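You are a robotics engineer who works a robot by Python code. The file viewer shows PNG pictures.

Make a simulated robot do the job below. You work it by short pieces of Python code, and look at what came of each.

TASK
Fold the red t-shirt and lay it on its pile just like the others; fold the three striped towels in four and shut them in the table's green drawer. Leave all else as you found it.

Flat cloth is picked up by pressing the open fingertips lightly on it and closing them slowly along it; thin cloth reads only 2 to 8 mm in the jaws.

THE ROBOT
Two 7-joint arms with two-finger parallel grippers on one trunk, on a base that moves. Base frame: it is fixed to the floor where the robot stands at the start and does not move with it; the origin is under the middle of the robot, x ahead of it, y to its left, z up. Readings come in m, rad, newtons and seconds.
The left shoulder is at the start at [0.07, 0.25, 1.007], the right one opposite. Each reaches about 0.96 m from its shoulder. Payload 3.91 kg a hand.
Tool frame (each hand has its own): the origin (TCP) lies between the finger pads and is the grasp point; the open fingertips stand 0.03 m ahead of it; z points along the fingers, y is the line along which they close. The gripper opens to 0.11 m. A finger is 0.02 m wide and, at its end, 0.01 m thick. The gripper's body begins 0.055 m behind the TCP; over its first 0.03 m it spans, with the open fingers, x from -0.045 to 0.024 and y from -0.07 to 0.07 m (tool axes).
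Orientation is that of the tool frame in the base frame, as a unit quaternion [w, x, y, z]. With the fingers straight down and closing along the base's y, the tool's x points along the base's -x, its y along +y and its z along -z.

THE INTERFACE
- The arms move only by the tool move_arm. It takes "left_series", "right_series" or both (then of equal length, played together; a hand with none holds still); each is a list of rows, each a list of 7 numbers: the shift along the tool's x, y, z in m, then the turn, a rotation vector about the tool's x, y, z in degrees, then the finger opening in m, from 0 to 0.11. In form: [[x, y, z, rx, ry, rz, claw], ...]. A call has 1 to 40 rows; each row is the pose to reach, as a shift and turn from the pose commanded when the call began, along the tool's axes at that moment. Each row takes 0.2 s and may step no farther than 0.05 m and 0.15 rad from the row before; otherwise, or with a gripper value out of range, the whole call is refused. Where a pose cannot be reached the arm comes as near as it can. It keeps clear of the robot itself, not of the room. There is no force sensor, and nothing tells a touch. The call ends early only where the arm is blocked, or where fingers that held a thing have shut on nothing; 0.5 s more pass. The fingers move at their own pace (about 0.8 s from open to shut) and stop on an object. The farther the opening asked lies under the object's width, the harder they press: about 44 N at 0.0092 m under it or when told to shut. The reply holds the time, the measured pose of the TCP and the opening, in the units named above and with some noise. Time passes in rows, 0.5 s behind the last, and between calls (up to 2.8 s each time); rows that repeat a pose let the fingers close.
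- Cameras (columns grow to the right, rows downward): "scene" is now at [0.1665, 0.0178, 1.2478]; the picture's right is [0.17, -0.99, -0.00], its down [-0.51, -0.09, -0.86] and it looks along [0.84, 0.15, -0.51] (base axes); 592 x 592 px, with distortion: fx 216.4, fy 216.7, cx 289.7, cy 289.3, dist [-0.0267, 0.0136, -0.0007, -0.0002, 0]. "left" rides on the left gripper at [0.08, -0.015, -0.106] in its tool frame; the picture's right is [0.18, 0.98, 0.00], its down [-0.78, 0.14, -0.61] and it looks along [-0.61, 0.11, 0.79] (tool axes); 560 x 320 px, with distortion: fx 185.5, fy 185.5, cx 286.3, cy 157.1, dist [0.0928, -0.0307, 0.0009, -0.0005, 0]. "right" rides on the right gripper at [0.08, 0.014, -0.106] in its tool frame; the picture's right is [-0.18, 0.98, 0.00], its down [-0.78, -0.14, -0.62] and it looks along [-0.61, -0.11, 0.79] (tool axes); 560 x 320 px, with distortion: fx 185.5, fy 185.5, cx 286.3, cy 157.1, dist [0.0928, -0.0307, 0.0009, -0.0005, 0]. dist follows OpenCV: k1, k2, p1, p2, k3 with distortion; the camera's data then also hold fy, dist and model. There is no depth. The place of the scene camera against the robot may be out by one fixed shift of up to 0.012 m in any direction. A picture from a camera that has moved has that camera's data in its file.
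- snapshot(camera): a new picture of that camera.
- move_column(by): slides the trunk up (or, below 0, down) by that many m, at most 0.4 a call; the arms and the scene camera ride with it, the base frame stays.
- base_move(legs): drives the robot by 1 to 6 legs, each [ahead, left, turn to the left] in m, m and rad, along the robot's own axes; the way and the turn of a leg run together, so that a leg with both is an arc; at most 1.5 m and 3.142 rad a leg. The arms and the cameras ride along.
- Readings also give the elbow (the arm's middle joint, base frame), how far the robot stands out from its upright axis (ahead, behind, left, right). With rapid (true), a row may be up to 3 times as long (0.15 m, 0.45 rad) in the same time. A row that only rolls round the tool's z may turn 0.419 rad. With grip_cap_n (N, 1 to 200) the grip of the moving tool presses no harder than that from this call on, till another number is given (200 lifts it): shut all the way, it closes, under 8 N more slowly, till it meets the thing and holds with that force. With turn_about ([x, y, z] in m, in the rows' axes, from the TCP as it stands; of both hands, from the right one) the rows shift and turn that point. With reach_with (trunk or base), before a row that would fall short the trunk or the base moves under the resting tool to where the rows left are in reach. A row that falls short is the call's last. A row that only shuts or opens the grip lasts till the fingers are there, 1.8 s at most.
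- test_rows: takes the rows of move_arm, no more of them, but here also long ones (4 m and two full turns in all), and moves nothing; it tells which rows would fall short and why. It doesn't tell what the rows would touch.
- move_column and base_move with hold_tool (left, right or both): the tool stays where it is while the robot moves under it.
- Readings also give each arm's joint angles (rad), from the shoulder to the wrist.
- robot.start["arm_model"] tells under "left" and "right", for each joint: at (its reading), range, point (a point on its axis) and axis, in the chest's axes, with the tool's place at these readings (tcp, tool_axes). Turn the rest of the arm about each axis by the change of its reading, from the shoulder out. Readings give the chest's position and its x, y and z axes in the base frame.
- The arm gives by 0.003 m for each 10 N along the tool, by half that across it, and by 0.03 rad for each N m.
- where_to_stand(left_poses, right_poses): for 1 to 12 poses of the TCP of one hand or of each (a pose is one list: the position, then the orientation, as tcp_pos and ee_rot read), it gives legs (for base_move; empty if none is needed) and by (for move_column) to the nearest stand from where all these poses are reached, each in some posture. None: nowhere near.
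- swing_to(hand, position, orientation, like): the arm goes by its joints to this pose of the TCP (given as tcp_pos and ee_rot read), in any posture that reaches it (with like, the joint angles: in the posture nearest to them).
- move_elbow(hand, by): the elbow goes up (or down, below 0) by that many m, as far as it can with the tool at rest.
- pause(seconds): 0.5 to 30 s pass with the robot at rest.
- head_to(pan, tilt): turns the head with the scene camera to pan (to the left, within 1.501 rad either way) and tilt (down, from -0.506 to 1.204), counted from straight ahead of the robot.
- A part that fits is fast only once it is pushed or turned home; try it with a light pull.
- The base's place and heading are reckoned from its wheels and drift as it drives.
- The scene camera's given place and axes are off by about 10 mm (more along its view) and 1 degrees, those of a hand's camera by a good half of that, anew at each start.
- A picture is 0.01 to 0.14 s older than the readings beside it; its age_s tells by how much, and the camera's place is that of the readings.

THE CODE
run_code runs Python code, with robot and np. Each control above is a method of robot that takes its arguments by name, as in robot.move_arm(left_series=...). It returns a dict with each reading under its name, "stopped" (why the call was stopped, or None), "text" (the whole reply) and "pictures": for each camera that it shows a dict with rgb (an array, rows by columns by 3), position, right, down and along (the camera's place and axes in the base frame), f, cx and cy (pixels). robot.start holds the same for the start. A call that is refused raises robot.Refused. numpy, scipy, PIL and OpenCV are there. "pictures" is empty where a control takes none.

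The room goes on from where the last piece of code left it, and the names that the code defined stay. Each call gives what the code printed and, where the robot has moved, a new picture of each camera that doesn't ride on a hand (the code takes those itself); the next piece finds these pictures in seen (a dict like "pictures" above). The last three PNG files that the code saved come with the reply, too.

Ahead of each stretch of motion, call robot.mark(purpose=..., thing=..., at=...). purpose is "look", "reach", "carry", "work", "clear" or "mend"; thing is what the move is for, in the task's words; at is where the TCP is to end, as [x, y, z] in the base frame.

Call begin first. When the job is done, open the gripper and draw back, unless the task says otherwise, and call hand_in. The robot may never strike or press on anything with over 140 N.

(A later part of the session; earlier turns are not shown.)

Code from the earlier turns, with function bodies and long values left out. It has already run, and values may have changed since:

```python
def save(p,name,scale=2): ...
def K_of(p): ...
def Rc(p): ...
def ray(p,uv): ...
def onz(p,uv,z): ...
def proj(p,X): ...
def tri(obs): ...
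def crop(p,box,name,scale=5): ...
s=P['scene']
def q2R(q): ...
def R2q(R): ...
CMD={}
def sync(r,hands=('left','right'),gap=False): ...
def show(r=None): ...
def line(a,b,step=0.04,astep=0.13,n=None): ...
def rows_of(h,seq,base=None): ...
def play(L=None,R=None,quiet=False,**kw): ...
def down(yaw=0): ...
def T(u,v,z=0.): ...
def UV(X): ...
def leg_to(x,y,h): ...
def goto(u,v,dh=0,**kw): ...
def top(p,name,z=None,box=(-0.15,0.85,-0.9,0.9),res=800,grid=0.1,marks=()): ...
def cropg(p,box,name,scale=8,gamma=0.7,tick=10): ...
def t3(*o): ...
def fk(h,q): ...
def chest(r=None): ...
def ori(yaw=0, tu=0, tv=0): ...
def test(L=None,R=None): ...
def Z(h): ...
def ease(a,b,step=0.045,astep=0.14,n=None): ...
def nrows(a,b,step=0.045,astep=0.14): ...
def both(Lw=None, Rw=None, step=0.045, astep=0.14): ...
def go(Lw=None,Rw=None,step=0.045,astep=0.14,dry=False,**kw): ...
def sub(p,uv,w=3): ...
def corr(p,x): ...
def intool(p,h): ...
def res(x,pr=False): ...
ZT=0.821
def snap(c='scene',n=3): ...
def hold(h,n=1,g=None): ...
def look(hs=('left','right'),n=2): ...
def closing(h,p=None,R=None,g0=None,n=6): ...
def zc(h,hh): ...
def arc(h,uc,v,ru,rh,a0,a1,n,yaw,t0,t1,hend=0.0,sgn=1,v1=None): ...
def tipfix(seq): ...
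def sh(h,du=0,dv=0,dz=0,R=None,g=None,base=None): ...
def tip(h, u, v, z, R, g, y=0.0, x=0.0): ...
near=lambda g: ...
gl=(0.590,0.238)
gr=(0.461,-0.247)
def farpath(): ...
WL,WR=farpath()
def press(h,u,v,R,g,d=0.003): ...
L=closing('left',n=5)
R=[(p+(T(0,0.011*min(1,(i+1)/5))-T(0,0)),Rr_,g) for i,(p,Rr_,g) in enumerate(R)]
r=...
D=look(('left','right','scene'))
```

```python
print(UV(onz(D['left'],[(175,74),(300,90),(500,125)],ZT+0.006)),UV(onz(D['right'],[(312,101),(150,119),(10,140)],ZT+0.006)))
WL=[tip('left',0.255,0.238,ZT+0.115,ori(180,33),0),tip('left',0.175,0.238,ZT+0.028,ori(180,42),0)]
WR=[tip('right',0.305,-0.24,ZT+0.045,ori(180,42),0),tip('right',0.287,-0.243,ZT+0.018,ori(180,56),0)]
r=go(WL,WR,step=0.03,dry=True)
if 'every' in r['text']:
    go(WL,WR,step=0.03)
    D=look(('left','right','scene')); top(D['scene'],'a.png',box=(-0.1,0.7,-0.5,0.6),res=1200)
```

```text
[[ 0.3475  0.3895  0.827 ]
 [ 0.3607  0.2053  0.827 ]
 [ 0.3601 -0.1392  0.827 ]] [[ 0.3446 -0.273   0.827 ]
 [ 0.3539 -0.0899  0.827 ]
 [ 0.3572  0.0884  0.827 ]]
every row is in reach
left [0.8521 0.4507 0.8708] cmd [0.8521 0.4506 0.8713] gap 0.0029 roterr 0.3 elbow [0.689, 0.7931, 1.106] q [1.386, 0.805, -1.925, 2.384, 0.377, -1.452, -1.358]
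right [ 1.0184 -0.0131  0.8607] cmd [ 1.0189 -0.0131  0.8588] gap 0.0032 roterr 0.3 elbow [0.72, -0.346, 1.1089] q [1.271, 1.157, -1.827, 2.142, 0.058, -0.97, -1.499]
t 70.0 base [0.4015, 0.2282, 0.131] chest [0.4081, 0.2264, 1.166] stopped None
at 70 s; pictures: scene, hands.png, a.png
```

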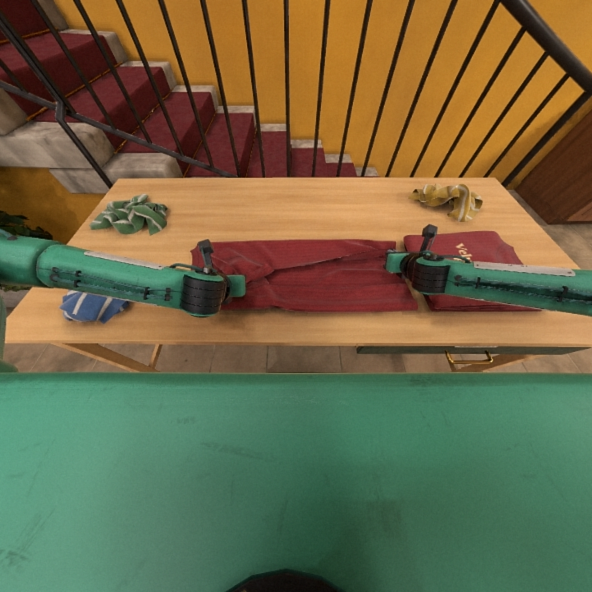

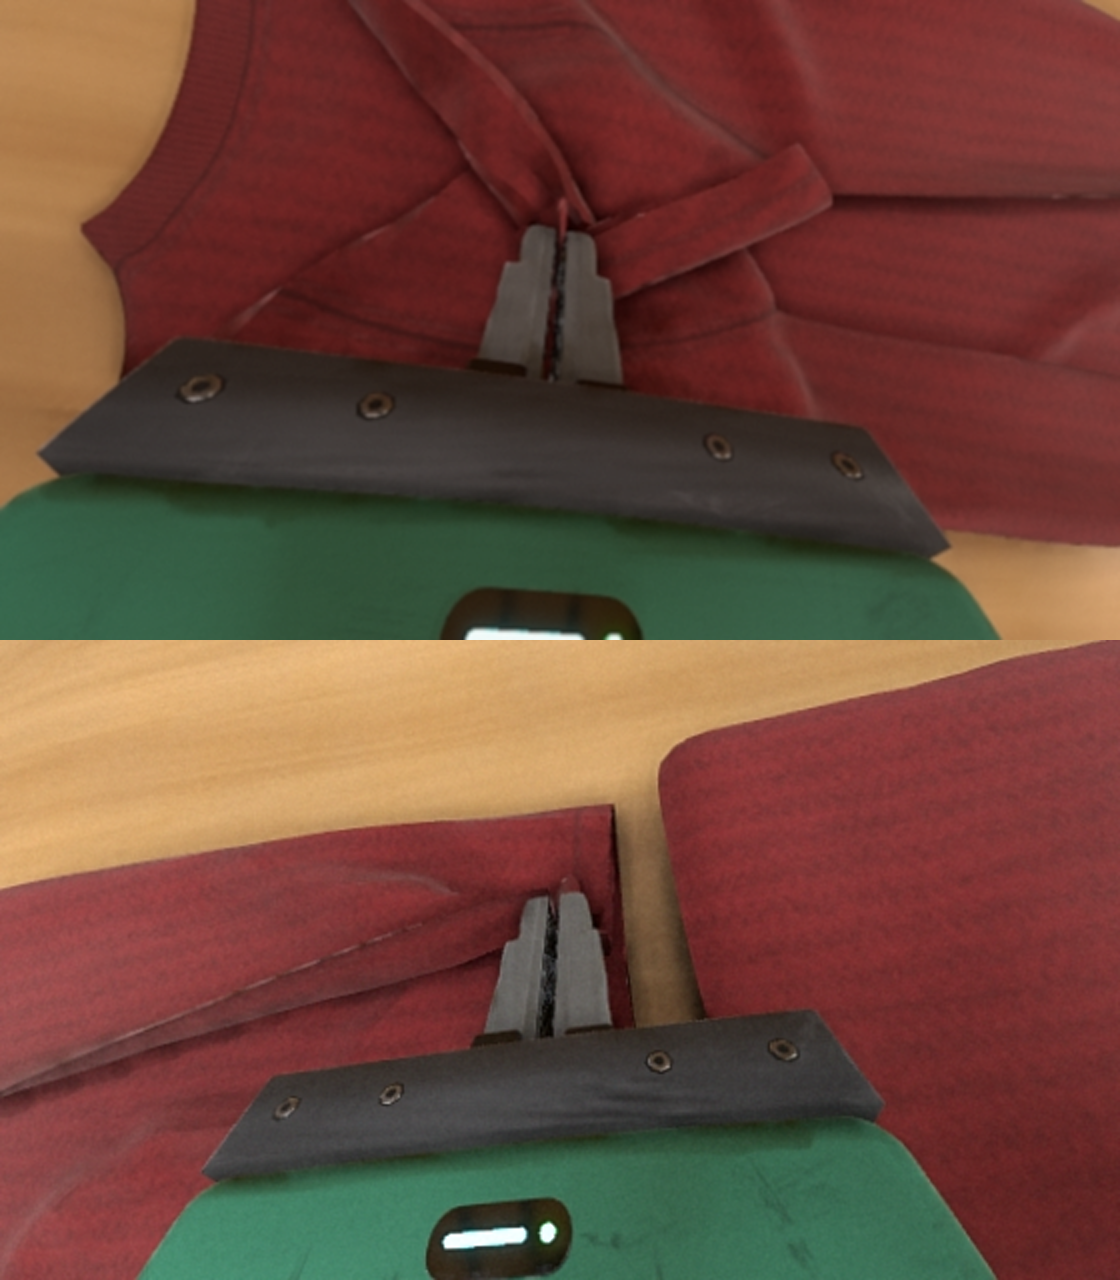

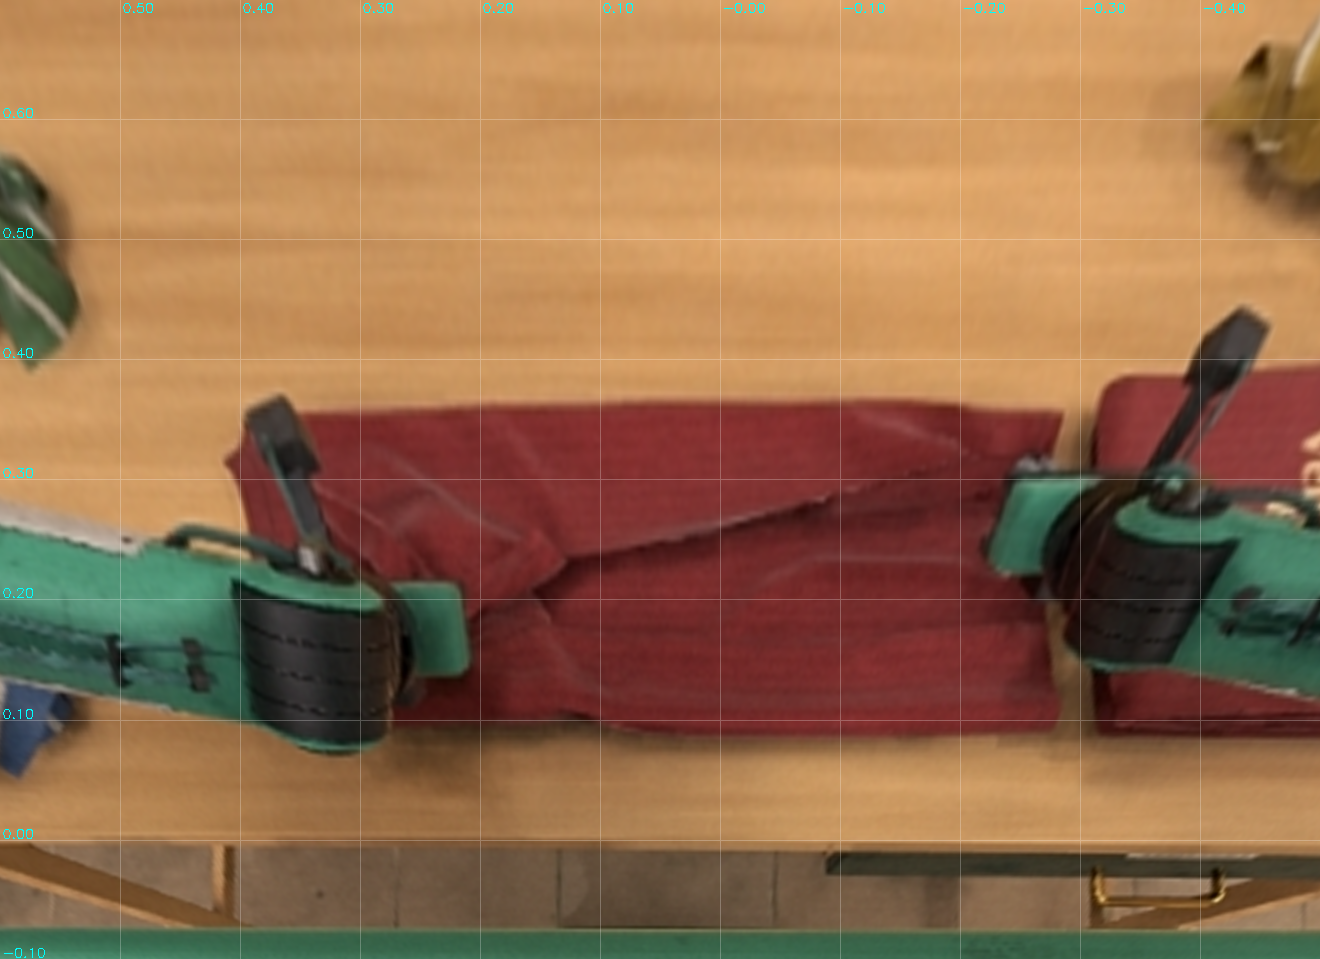

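```python
l1=tip('left',0.148,0.238,ZT+0.028,ori(180,40),0); r1=tip('right',0.258,-0.245,ZT+0.018,ori(180,56),0)
WL=[l1,sh('left',0,0,0,g=0.03,base=l1),sh('left',-0.005,0,0.03,g=0.035,base=l1),tip('left',0.17,0.25,ZT+0.13,ori(180,20),0.04)]
WR=[r1,sh('right',0,0,0,g=0.03,base=r1),sh('right',-0.012,0,0.03,g=0.035,base=r1),tip('right',0.2,-0.25,ZT+0.12,ori(180,25),0.04)]
r=go(WL,WR,step=[0.015,0.015,0.02,0.04],dry=True)
if 'every' in r['text']:
    robot.mark(purpose='clear',thing='red t-shirt',at=WL[-1][0].tolist())
    go(WL,WR,step=[0.015,0.015,0.02,0.04])
    D=look(('left','right','scene')); top(D['scene'],'a.png',box=(-0.1,0.7,-0.5,0.6),res=1200)
```

```text
every row is in reach
left [0.8558 0.4633 0.9786] cmd [0.8554 0.4631 0.9792] gap 0.041 roterr 0.4 elbow [0.6761, 0.8079, 1.1839] q [1.646, 0.867, -1.676, 2.316, 1.222, -1.461, -1.67]
right [ 0.9459 -0.0305  0.9715] cmd [ 0.9456 -0.0295  0.9712] gap 0.0393 roterr 0.4 elbow [0.691, -0.3679, 1.175] q [1.663, 1.267, -1.74, 2.285, 1.145, -1.271, -2.053]
t 73.5 base [0.4015, 0.2282, 0.131] chest [0.4083, 0.2262, 1.1654] stopped None
at 73 s; pictures: scene, hands.png, a.png
```

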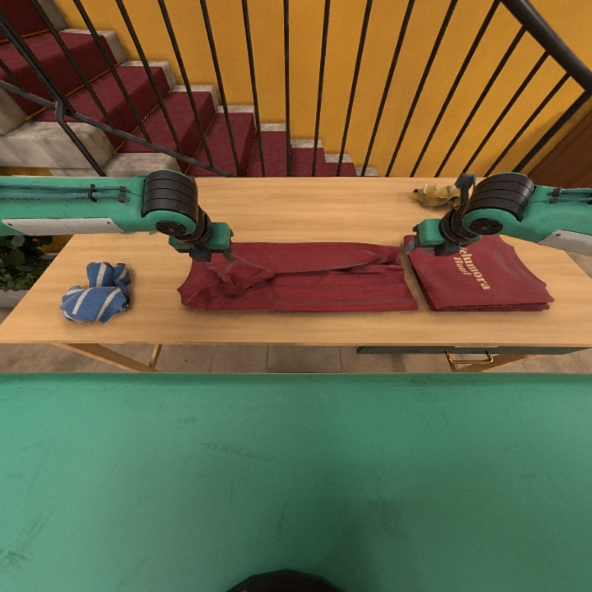

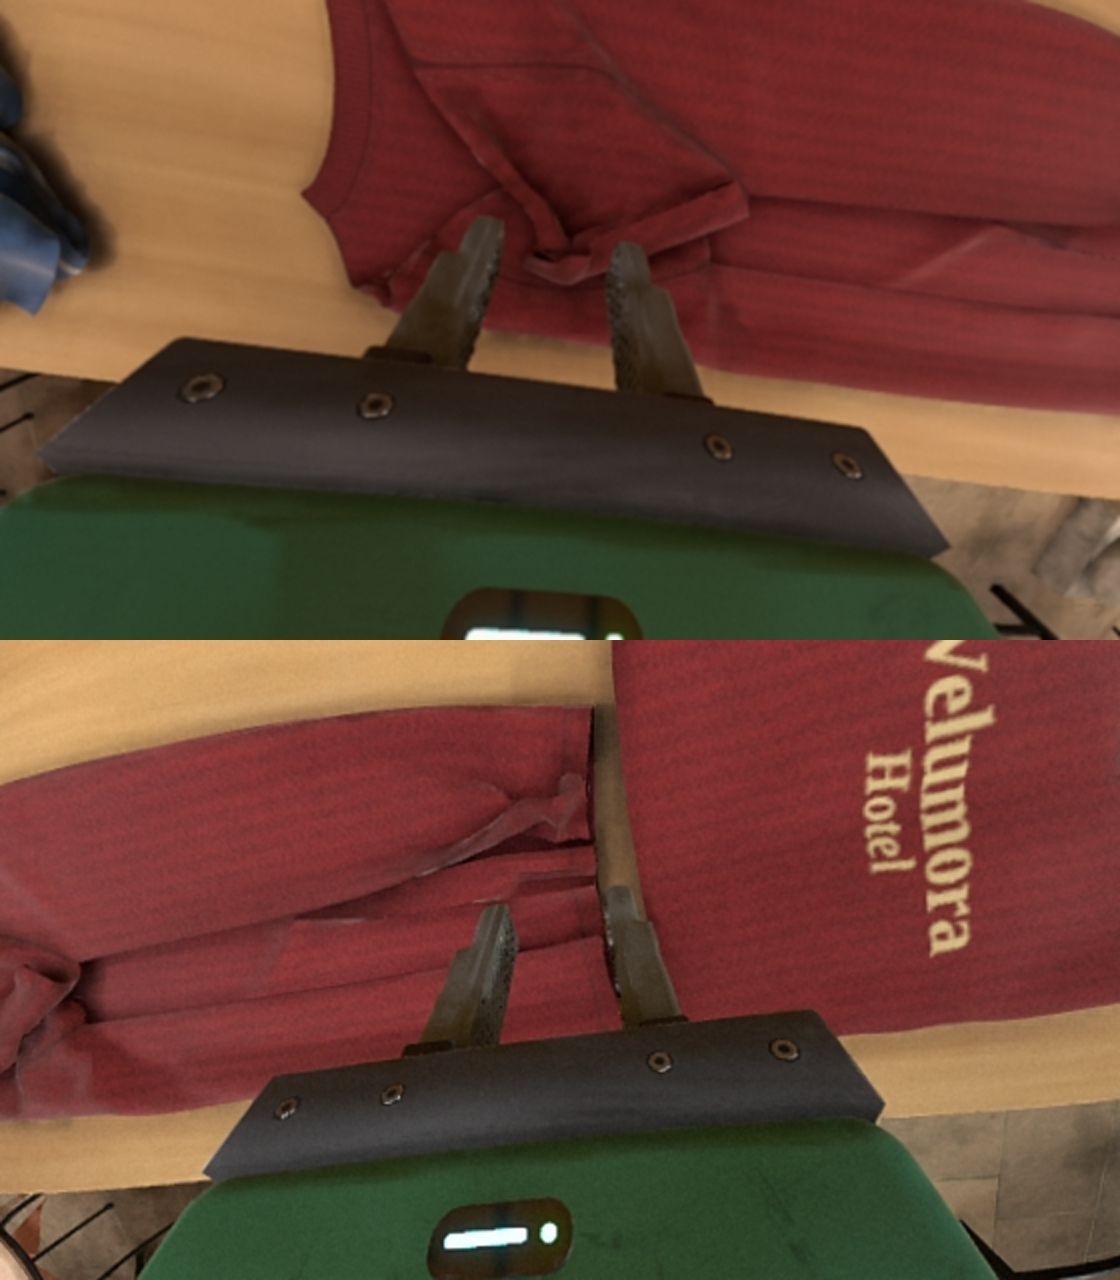

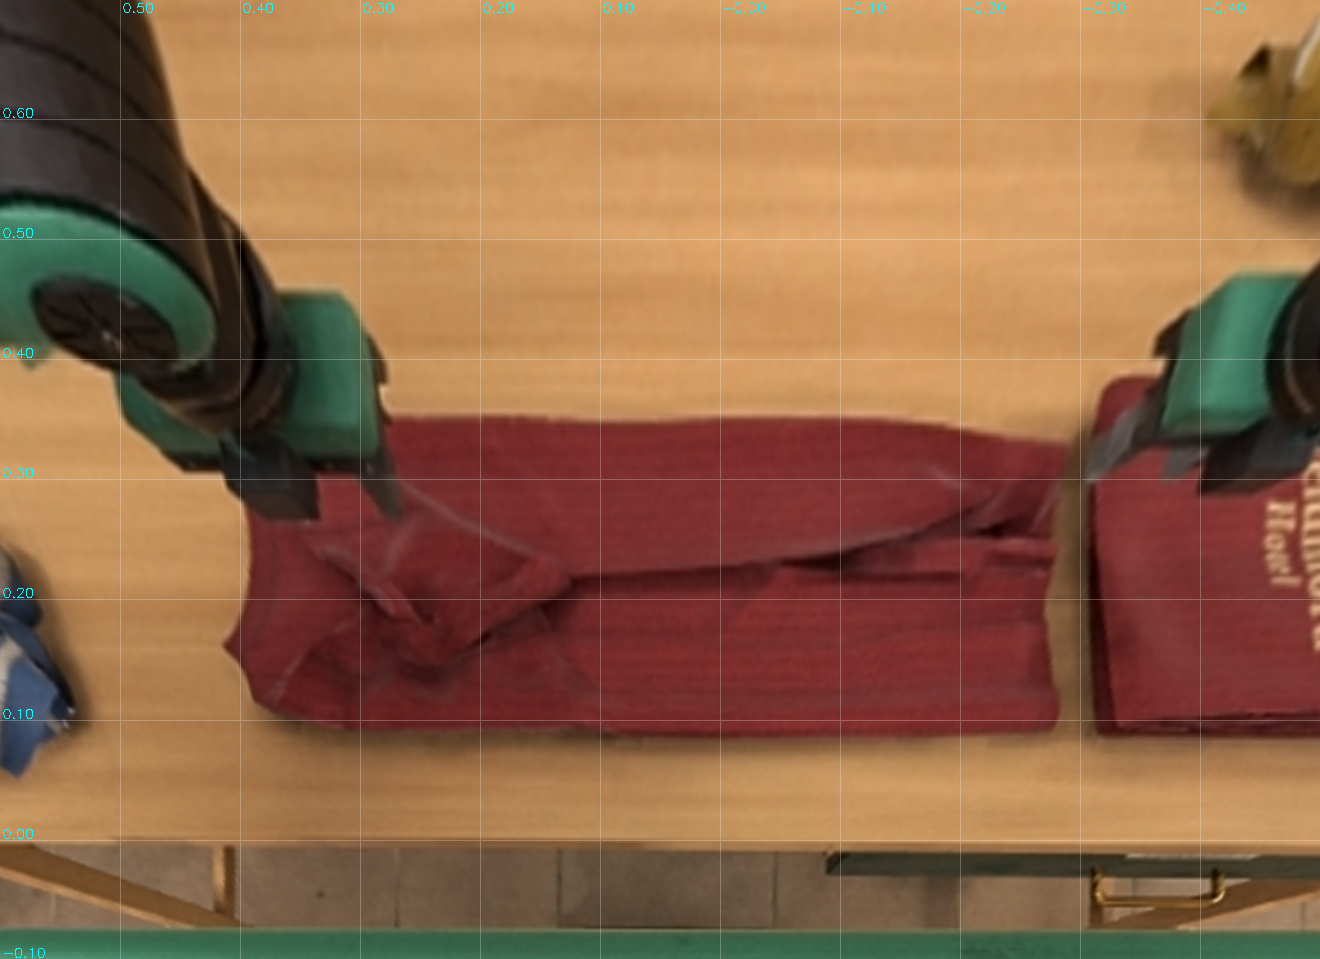

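```python
print(UV(onz(s,[(415,513),(434,540),(417,530),(436,522)],0.01)))
robot.mark(purpose='reach',thing='red t-shirt',at=T(0.308,-0.248,zc('left',0.04)).tolist())
goto(-0.24,-0.22,np.radians(-33)); show()
print(UV(CMD['left'][0]),UV(CMD['right'][0]))
D=look(('left','right','scene')); top(D['scene'],'a.png',box=(-0.1,0.7,-0.8,0.5),res=1100)
```

```text
[[-0.2776 -0.6043  0.01  ]
 [-0.345  -0.6418  0.01  ]
 [-0.3238 -0.59    0.01  ]
 [-0.2981 -0.6757  0.01  ]]
base uv [-0.2421 -0.2163  0.    ] -0.6
left [ 1.0221 -0.1084  0.9783] cmd [ 1.0221 -0.1084  0.9783] gap 0.041 roterr 0.0 elbow [1.0701, 0.2769, 1.1841] q [1.644, 0.867, -1.677, 2.316, 1.22, -1.461, -1.67]
right [ 0.8166 -0.5657  0.971 ] cmd [ 0.8166 -0.5657  0.971 ] gap 0.0393 roterr 0.0 elbow [0.416, -0.6992, 1.1749] q [1.662, 1.265, -1.738, 2.281, 1.155, -1.271, -2.054]
t 76.1 base [0.5153, -0.05, -0.474] chest [0.5192, -0.0494, 1.1654] stopped None
[ 0.2533 -0.3379  0.9783] [-0.008  -0.7658  0.971 ]
at 76 s; pictures: scene, hands.png, a.png
```

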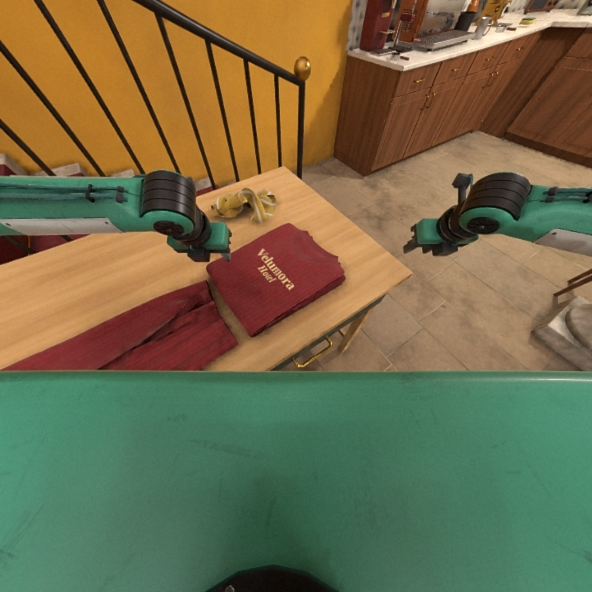

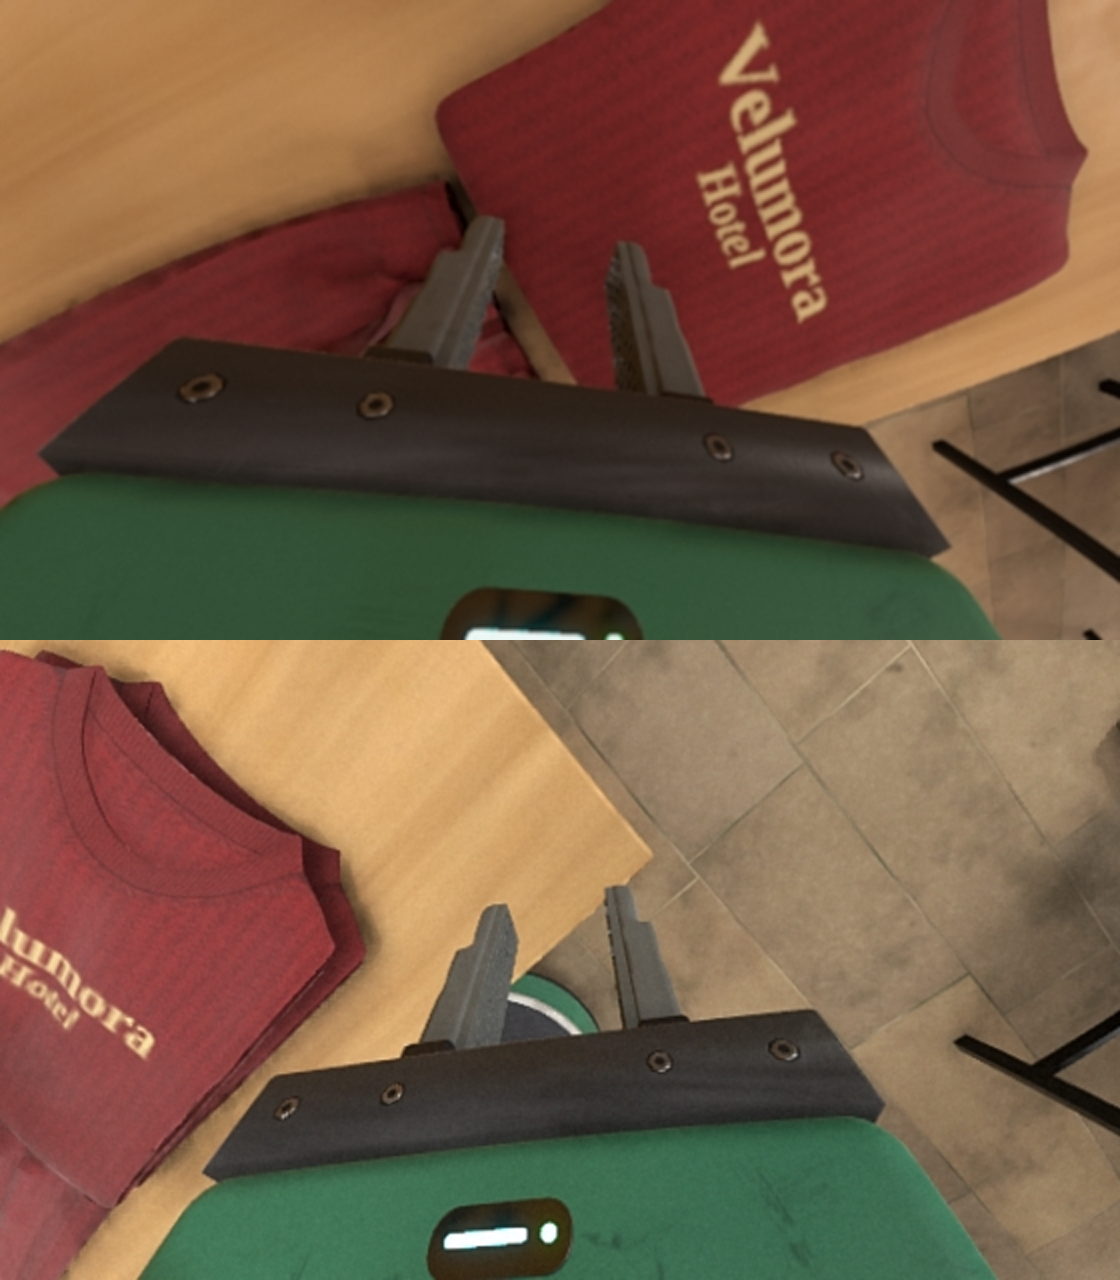

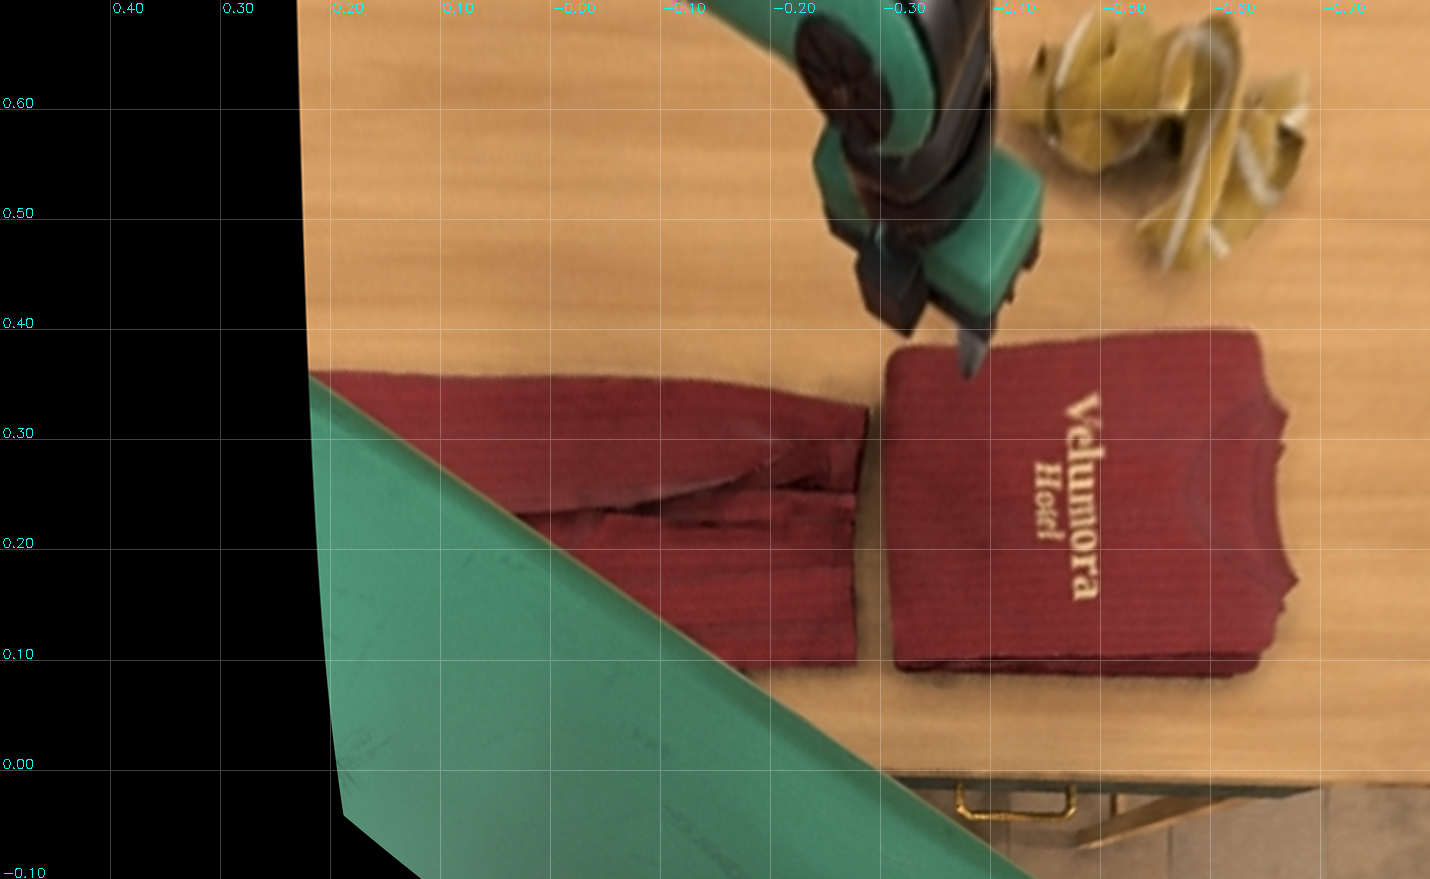

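```python
print('chair',UV(onz(D['right'],[(480,201)],0)),UV(onz(D['left'],[(468,222)],0)))
hl=(0.303,-0.247); hr=(0.113,-0.243)
WL=[tip('left',0.29,-0.27,ZT+0.10,ori(165,5),0.04),tip('left',*hl,ZT+0.04,ori(180),0.04)]
WR=[tip('right',0.06,-0.48,ZT+0.11,ori(70,10),0.04),tip('right',*hr,ZT+0.04,ori(0),0.04)]
CL=[tip('left',*hl,ZT,ori(180),0.0),tip('left',0.32,-0.27,ZT+0.17,ori(180,0,-20),0),tip('left',0.325,-0.33,ZT+0.36,ori(180,0,-35),0),tip('left',0.335,-0.5,ZT+0.24,ori(180,0,-25),0),tip('left',0.345,-0.625,ZT+0.04,ori(180,0,0),0)]
CR=[tip('right',*hr,ZT,ori(0),0.0),tip('right',0.11,-0.27,ZT+0.17,ori(0,0,-20),0),tip('right',0.115,-0.33,ZT+0.36,ori(0,0,-35),0),tip('right',0.12,-0.5,ZT+0.24,ori(0,0,-25),0),tip('right',0.125,-0.625,ZT+0.04,ori(0,0,0),0)]
r=test(WL+CL,WR+CR)
```

```text
chair [[-1.0567 -1.1923  0.    ]] [[-1.0604 -1.2045  0.    ]]
every row is in reach
at 76 s; pictures: scene
```

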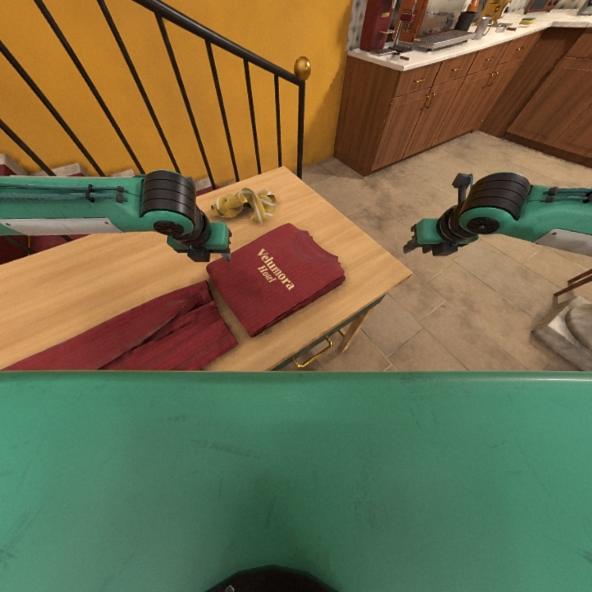

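```python
robot.mark(purpose='reach',thing='red t-shirt',at=WL[-1][0].tolist())
go(WL,WR); D=look(('left','right','scene'))
top(D['left'],'a.png',z=ZT+0.006,box=(0.15,0.45,-0.4,-0.1),res=2500,grid=0.02)
top(D['right'],'b.png',z=ZT+0.006,box=(0.0,0.3,-0.4,-0.1),res=2500,grid=0.02)
```

```text
left [ 1.0601 -0.012   0.8911] cmd [ 1.0599 -0.012   0.891 ] gap 0.041 roterr 0.2 elbow [1.033, 0.3539, 1.144] q [1.48, 1.079, -1.707, 2.149, 1.412, -1.41, -1.454]
right [ 0.8706 -0.0314  0.8937] cmd [ 0.8709 -0.0319  0.894 ] gap 0.0393 roterr 0.2 elbow [0.8362, -0.399, 1.0542] q [1.285, -0.161, -1.599, 1.866, 1.3, -1.67, 1.414]
t 81.1 base [0.5153, -0.0499, -0.474] chest [0.5209, -0.0475, 1.1655] stopped None
at 81 s; pictures: scene, hands.png, a.png, b.png
```

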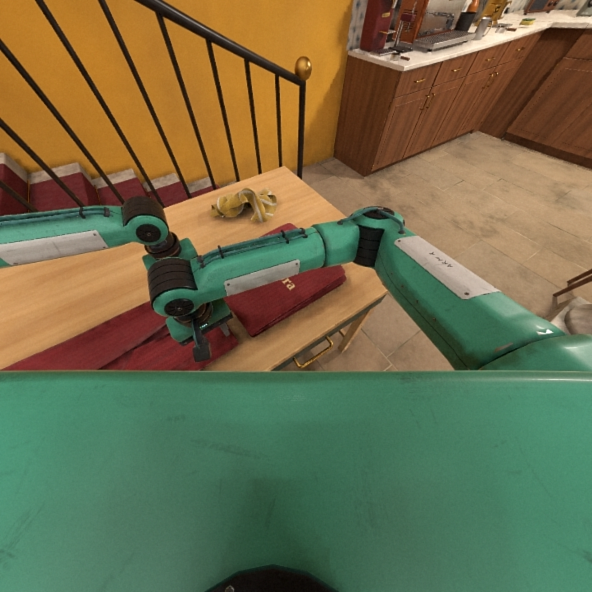

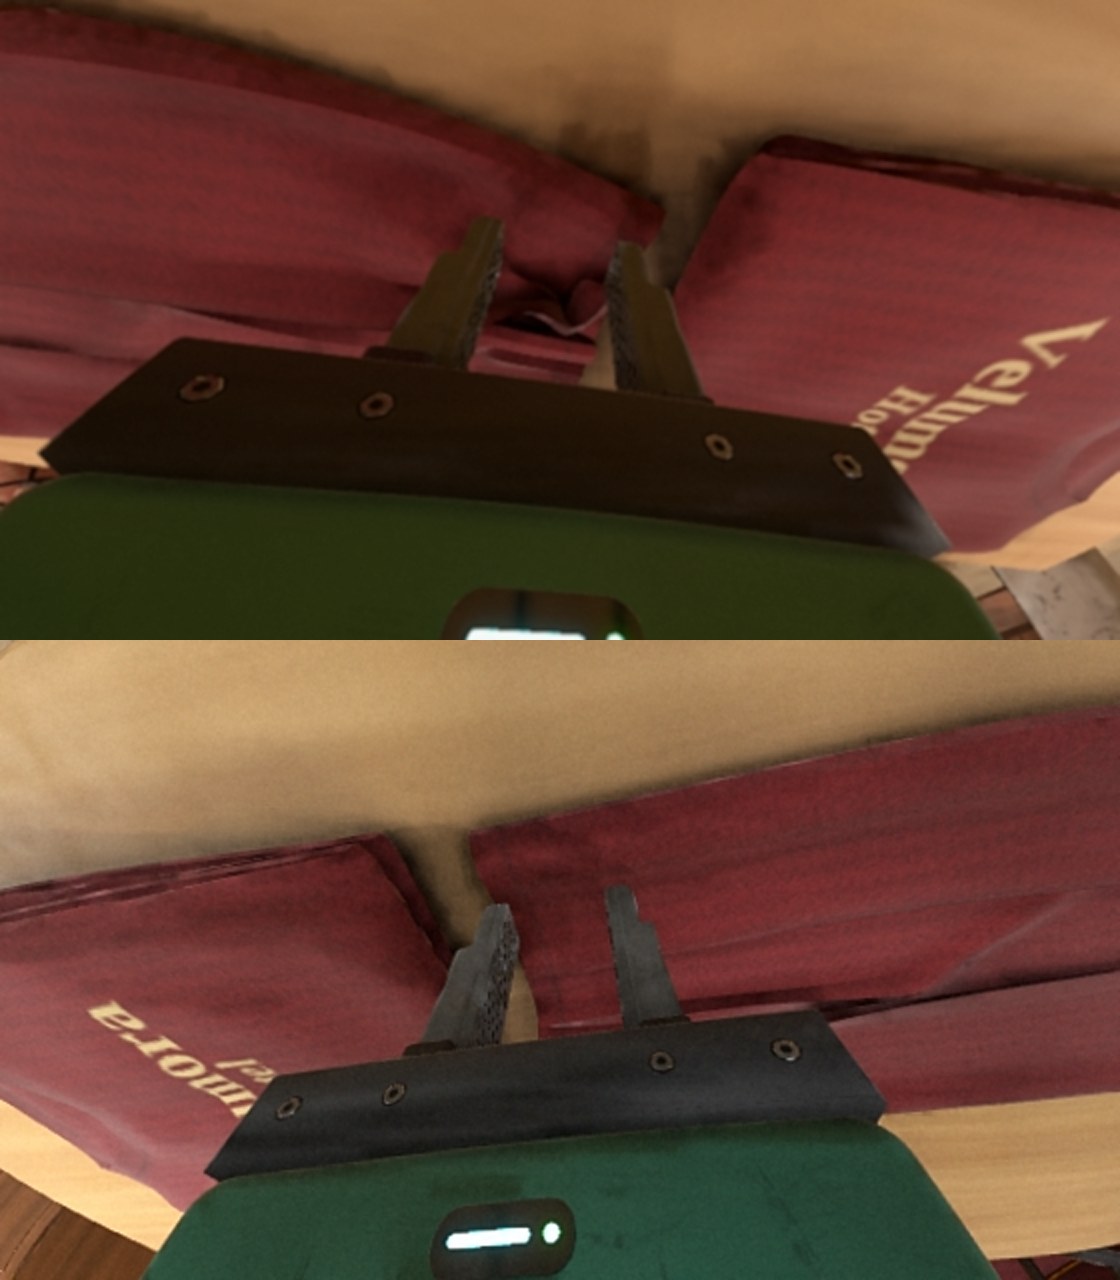

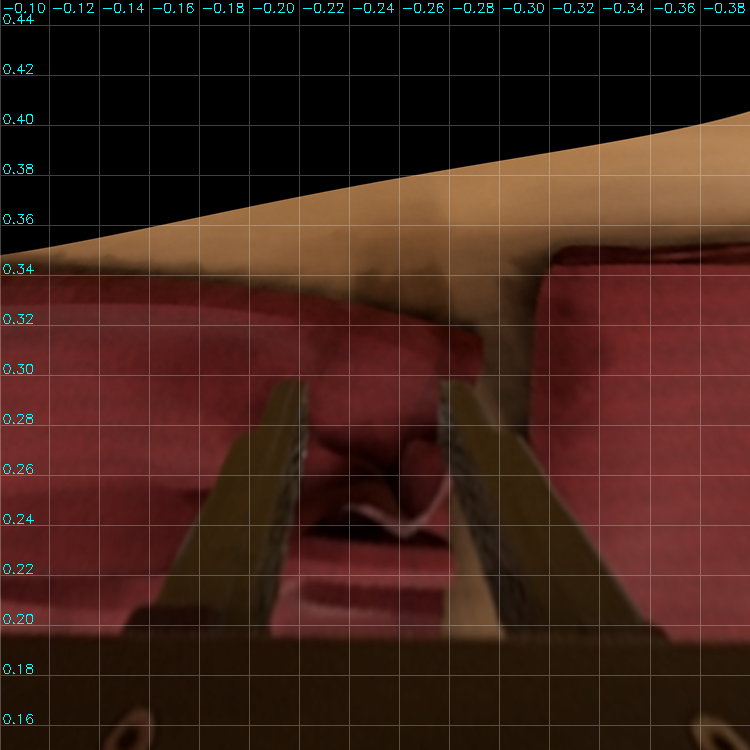

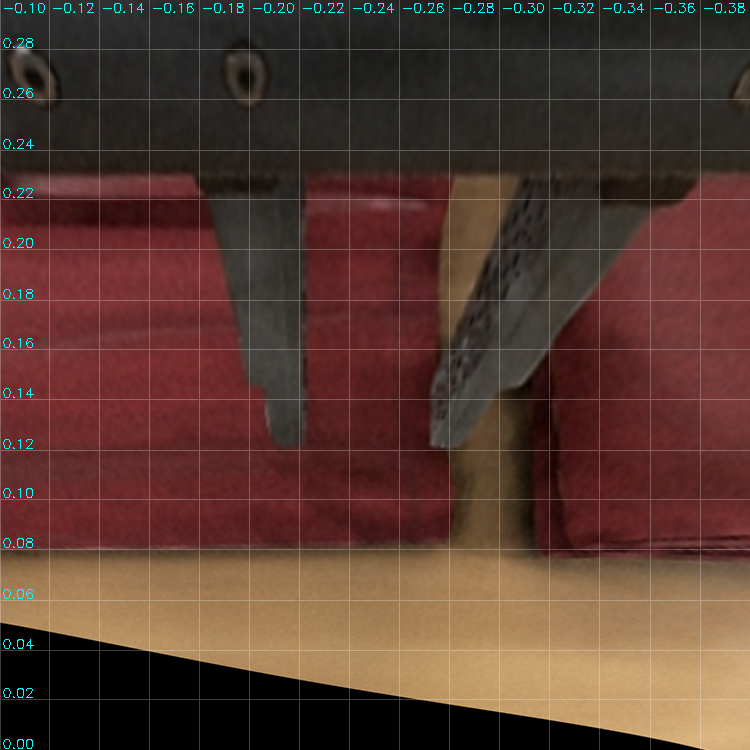

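```python
hl=(0.299,-0.259); hr=(0.105,-0.249)
robot.mark(purpose='reach',thing='red t-shirt',at=press('left',*hl,ori(180),0.04,0.001)[0].tolist())
L,R=both([tip('left',*hl,ZT+0.018,ori(180),0.04),press('left',*hl,ori(180),0.04,0.001)],[tip('right',*hr,ZT+0.018,ori(0),0.04),press('right',*hr,ori(0),0.04,0.0)],step=[0.03,0.01])
L+=[L[-1]]+closing('left',L[-1][0],L[-1][1],0.04); R+=[R[-1]]+closing('right',R[-1][0],R[-1][1],0.04)
play(L,R); D=look(('left','right'))
```

```text
left [ 1.0572 -0.0247  0.8539] cmd [ 1.0575 -0.0244  0.851 ] gap 0.0075 roterr 0.5 elbow [1.0421, 0.3368, 1.133] q [1.44, 1.028, -1.765, 2.112, 1.346, -1.337, -1.424]
right [ 0.8634 -0.0381  0.8586] cmd [ 0.8638 -0.0388  0.855 ] gap 0.0036 roterr 0.2 elbow [0.829, -0.407, 1.039] q [1.246, -0.134, -1.667, 1.871, 1.244, -1.618, 1.412]
t 88.6 base [0.5153, -0.0499, -0.474] chest [0.5198, -0.0477, 1.1654] stopped None
at 89 s; pictures: scene, hands.png
```

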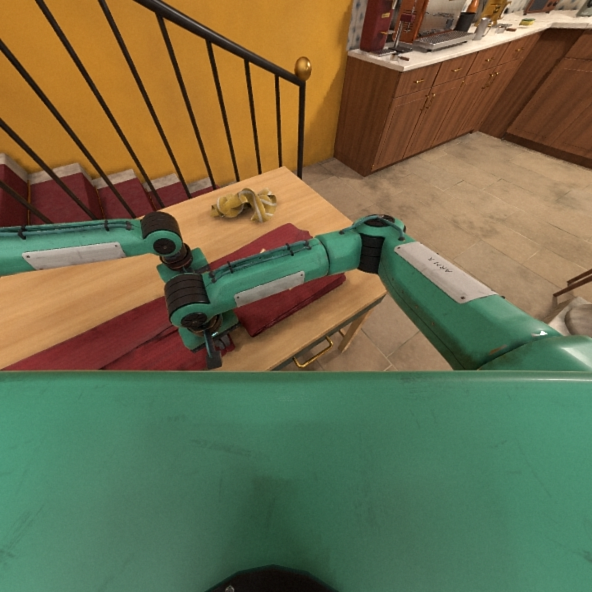

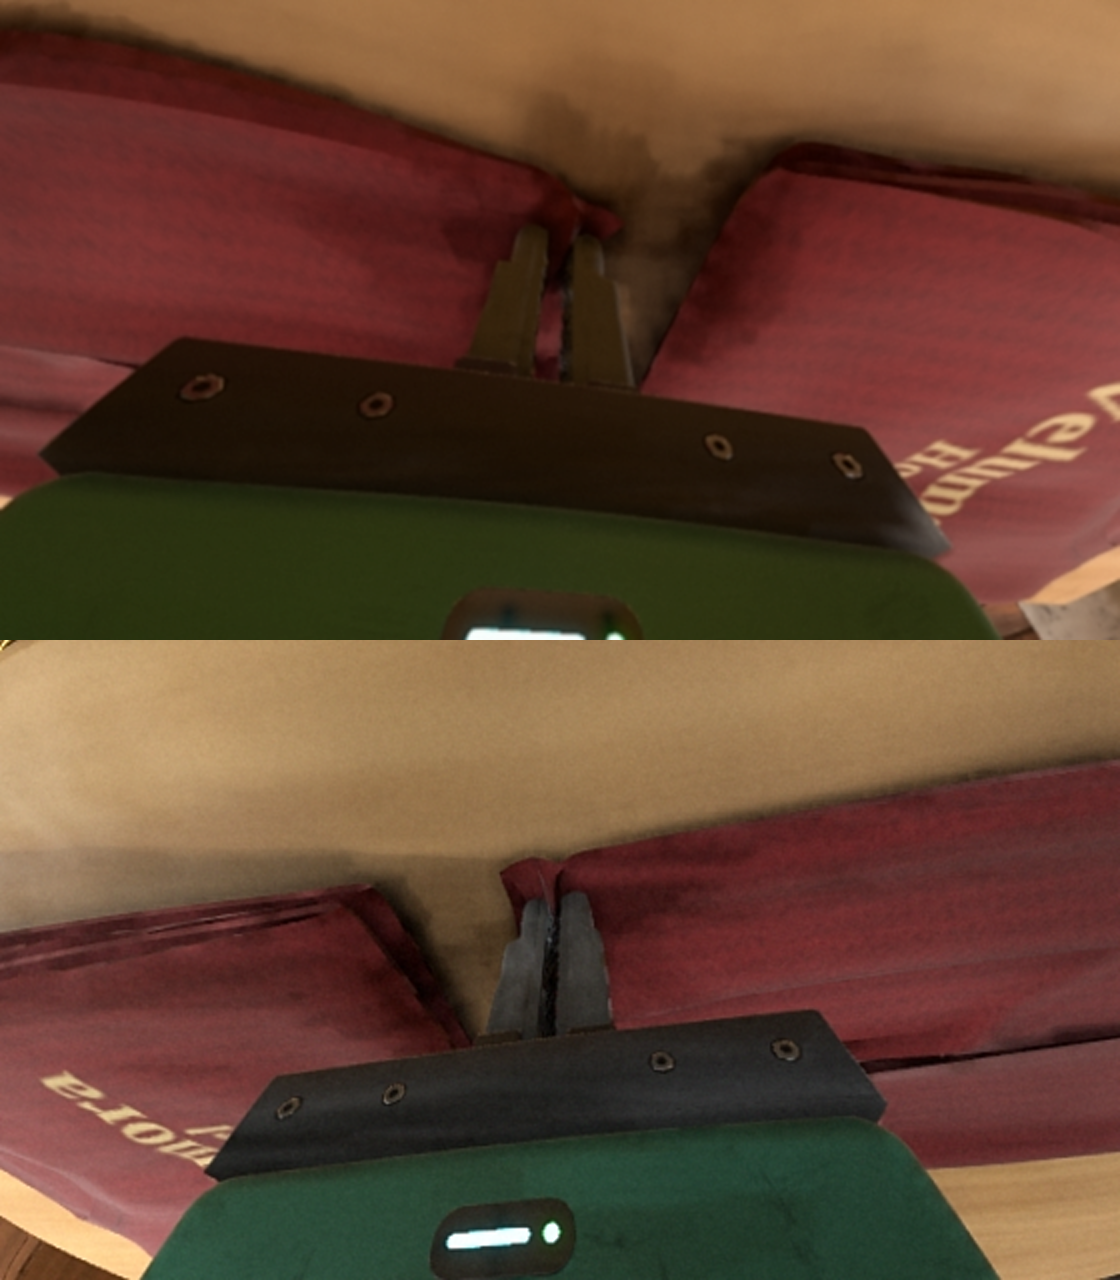

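```python
WL=[tip('left',0.31,-0.262,ZT+0.11,ori(180,0,-8),0),tip('left',0.325,-0.31,ZT+0.24,ori(180,0,-22),0),tip('left',0.334,-0.395,ZT+0.31,ori(180,0,-30),0)]
WR=[tip('right',0.105,-0.26,ZT+0.11,ori(0,0,-8),0),tip('right',0.112,-0.31,ZT+0.24,ori(0,0,-22),0),tip('right',0.119,-0.395,ZT+0.31,ori(0,0,-30),0)]
robot.mark(purpose='carry',thing='red t-shirt',at=T(0.338,-0.59,0.89).tolist())
go(WL,WR,step=0.035); D=look(('left','right','scene')); top(D['scene'],'a.png',box=(-0.1,0.7,-0.8,0.5),res=1100)
```

```text
left [ 1.1083 -0.1401  1.1573] cmd [ 1.1074 -0.14    1.157 ] gap 0.0043 roterr 0.2 elbow [1.0531, 0.3091, 1.2221] q [1.782, 0.944, -1.401, 1.943, 1.778, -1.314, -1.497]
right [ 0.894  -0.1671  1.1597] cmd [ 0.8941 -0.167   1.16  ] gap 0.0035 roterr 0.1 elbow [0.7539, -0.4078, 1.4208] q [2.274, -0.047, -1.695, 1.838, 2.016, -1.756, 1.15]
t 91.5 base [0.5153, -0.0499, -0.474] chest [0.5206, -0.0482, 1.1652] stopped None
at 92 s; pictures: scene, hands.png, a.png
```

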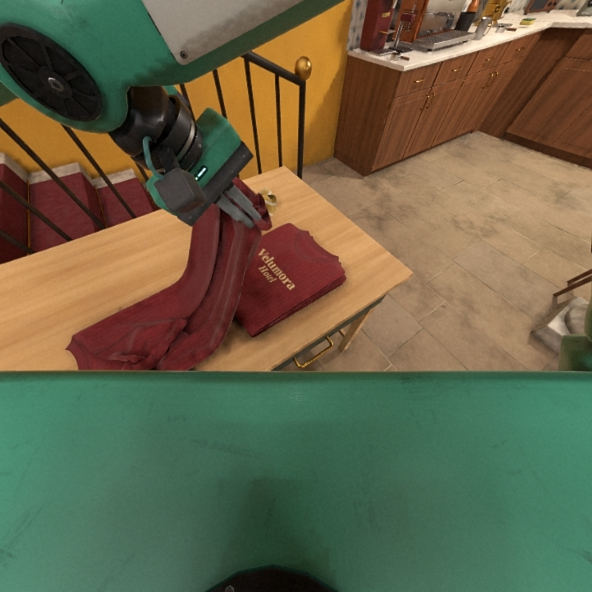

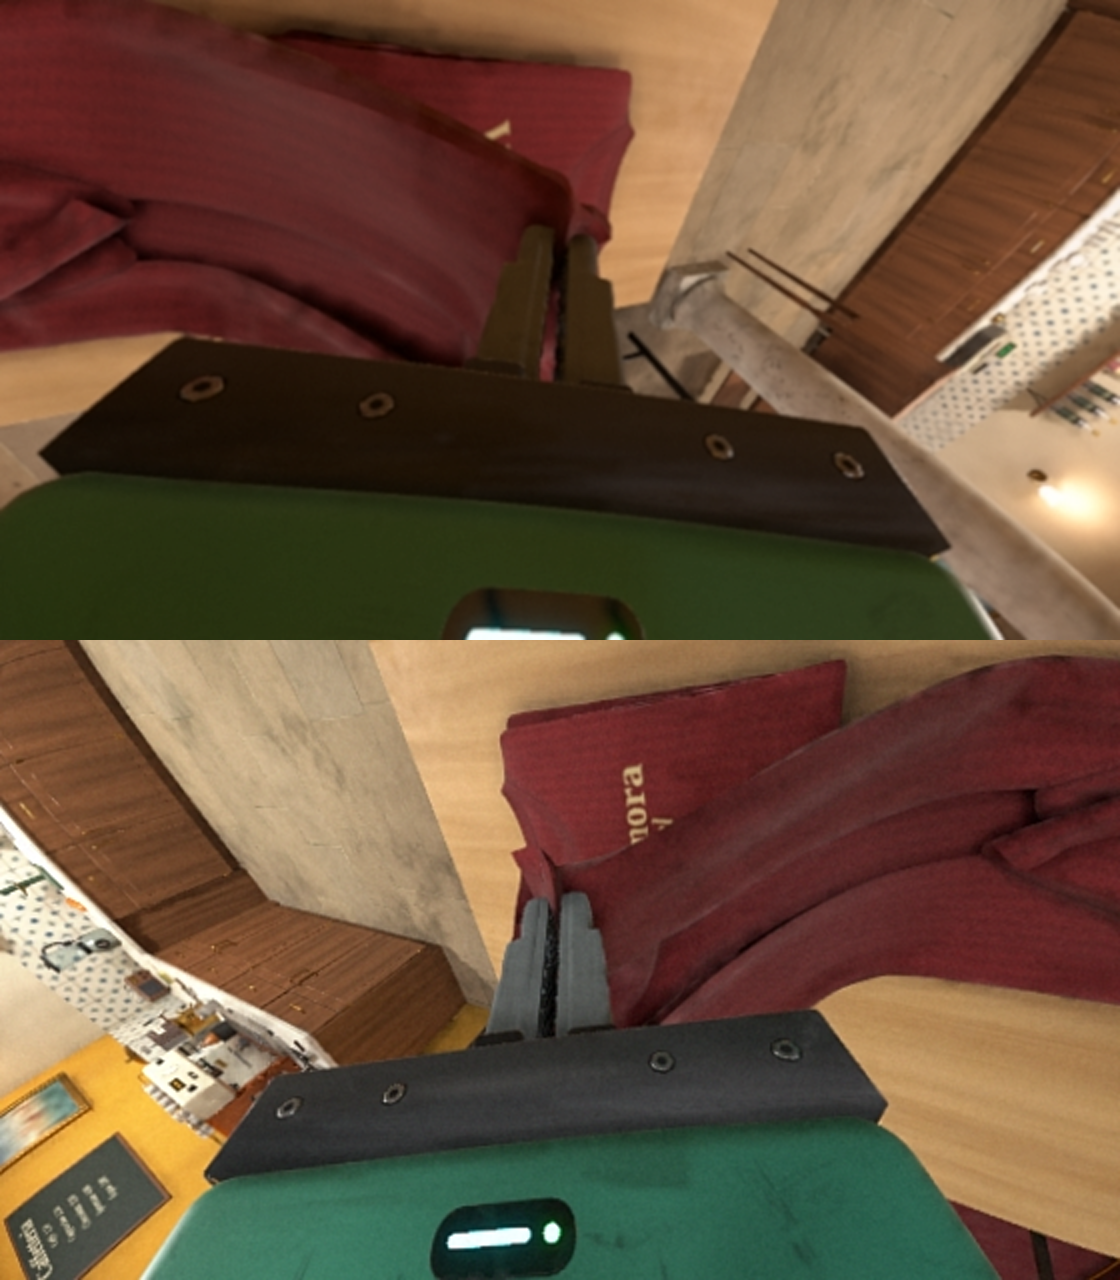

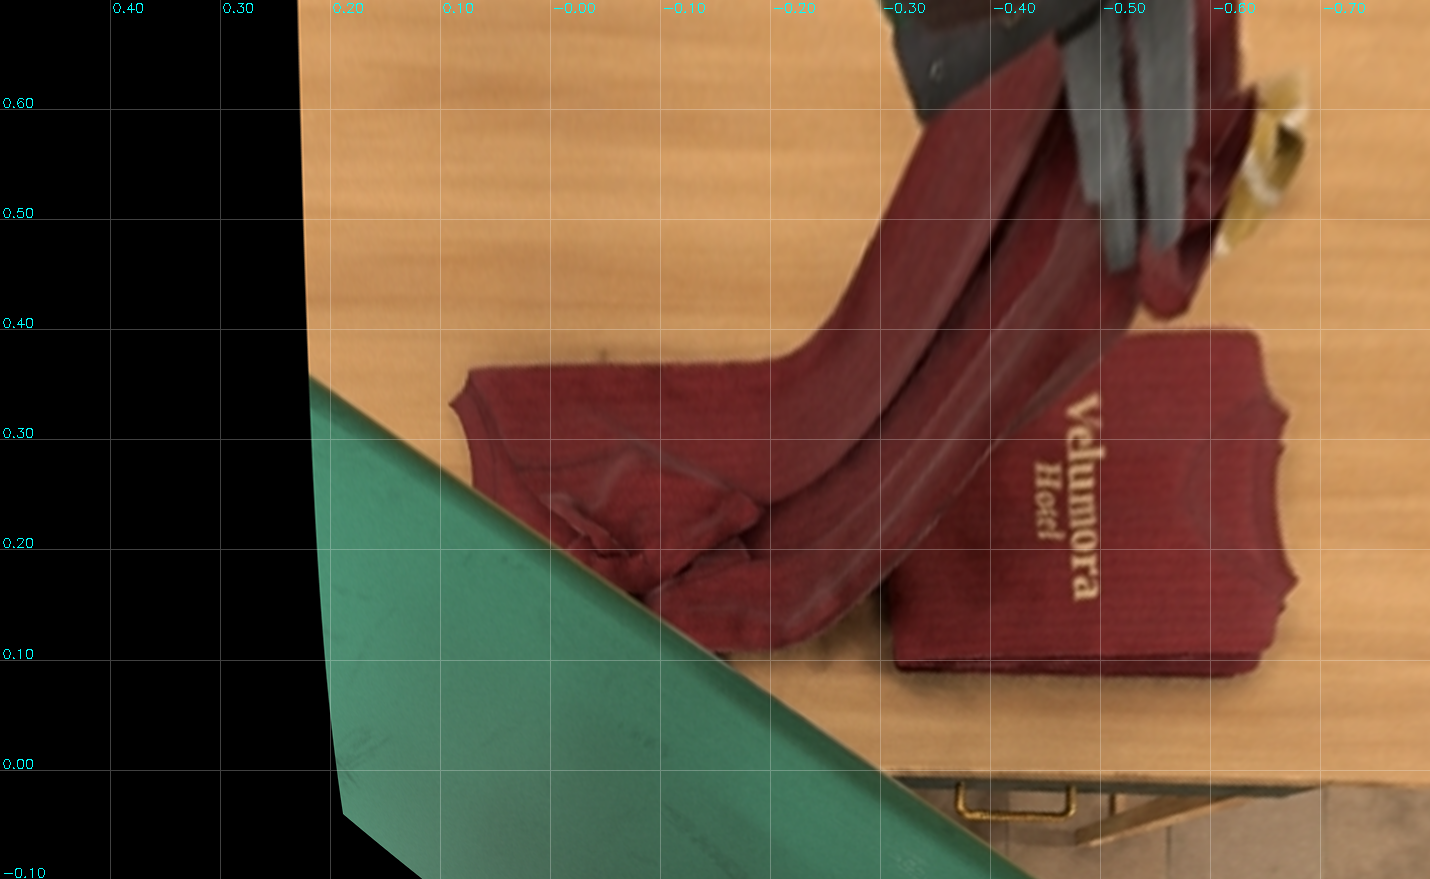

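```python
WL=[tip('left',0.335,-0.45,ZT+0.29,ori(180,0,-28),0),tip('left',0.337,-0.53,ZT+0.19,ori(180,0,-18),0),tip('left',0.338,-0.575,ZT+0.10,ori(180,0,-8),0),tip('left',0.338,-0.592,ZT+0.036,ori(180,0,0),0)]
WR=[tip('right',0.12,-0.45,ZT+0.29,ori(0,0,-28),0),tip('right',0.12,-0.53,ZT+0.19,ori(0,0,-18),0),tip('right',0.12,-0.575,ZT+0.10,ori(0,0,-8),0),tip('right',0.12,-0.592,ZT+0.036,ori(0,0,0),0)]
go(WL,WR,step=0.03); D=look(('left','right','scene')); top(D['scene'],'a.png',z=0.85,box=(-0.1,0.7,-0.8,0.5),res=1100)
```

```text
left [ 1.1373 -0.3502  0.8939] cmd [ 1.138  -0.3498  0.887 ] gap 0.0042 roterr 0.4 elbow [1.0709, 0.0121, 1.143] q [1.522, 0.192, -1.712, 1.164, 1.581, -1.407, -1.56]
right [ 0.9206 -0.3764  0.8962] cmd [ 0.9217 -0.3772  0.89  ] gap 0.0034 roterr 0.5 elbow [0.6849, -0.6319, 1.2168] q [1.742, 0.548, -1.991, 1.95, 1.578, -1.211, 0.766]
t 95.5 base [0.5153, -0.0498, -0.474] chest [0.5182, -0.0486, 1.1653] stopped None
at 96 s; pictures: scene, hands.png, a.png
```

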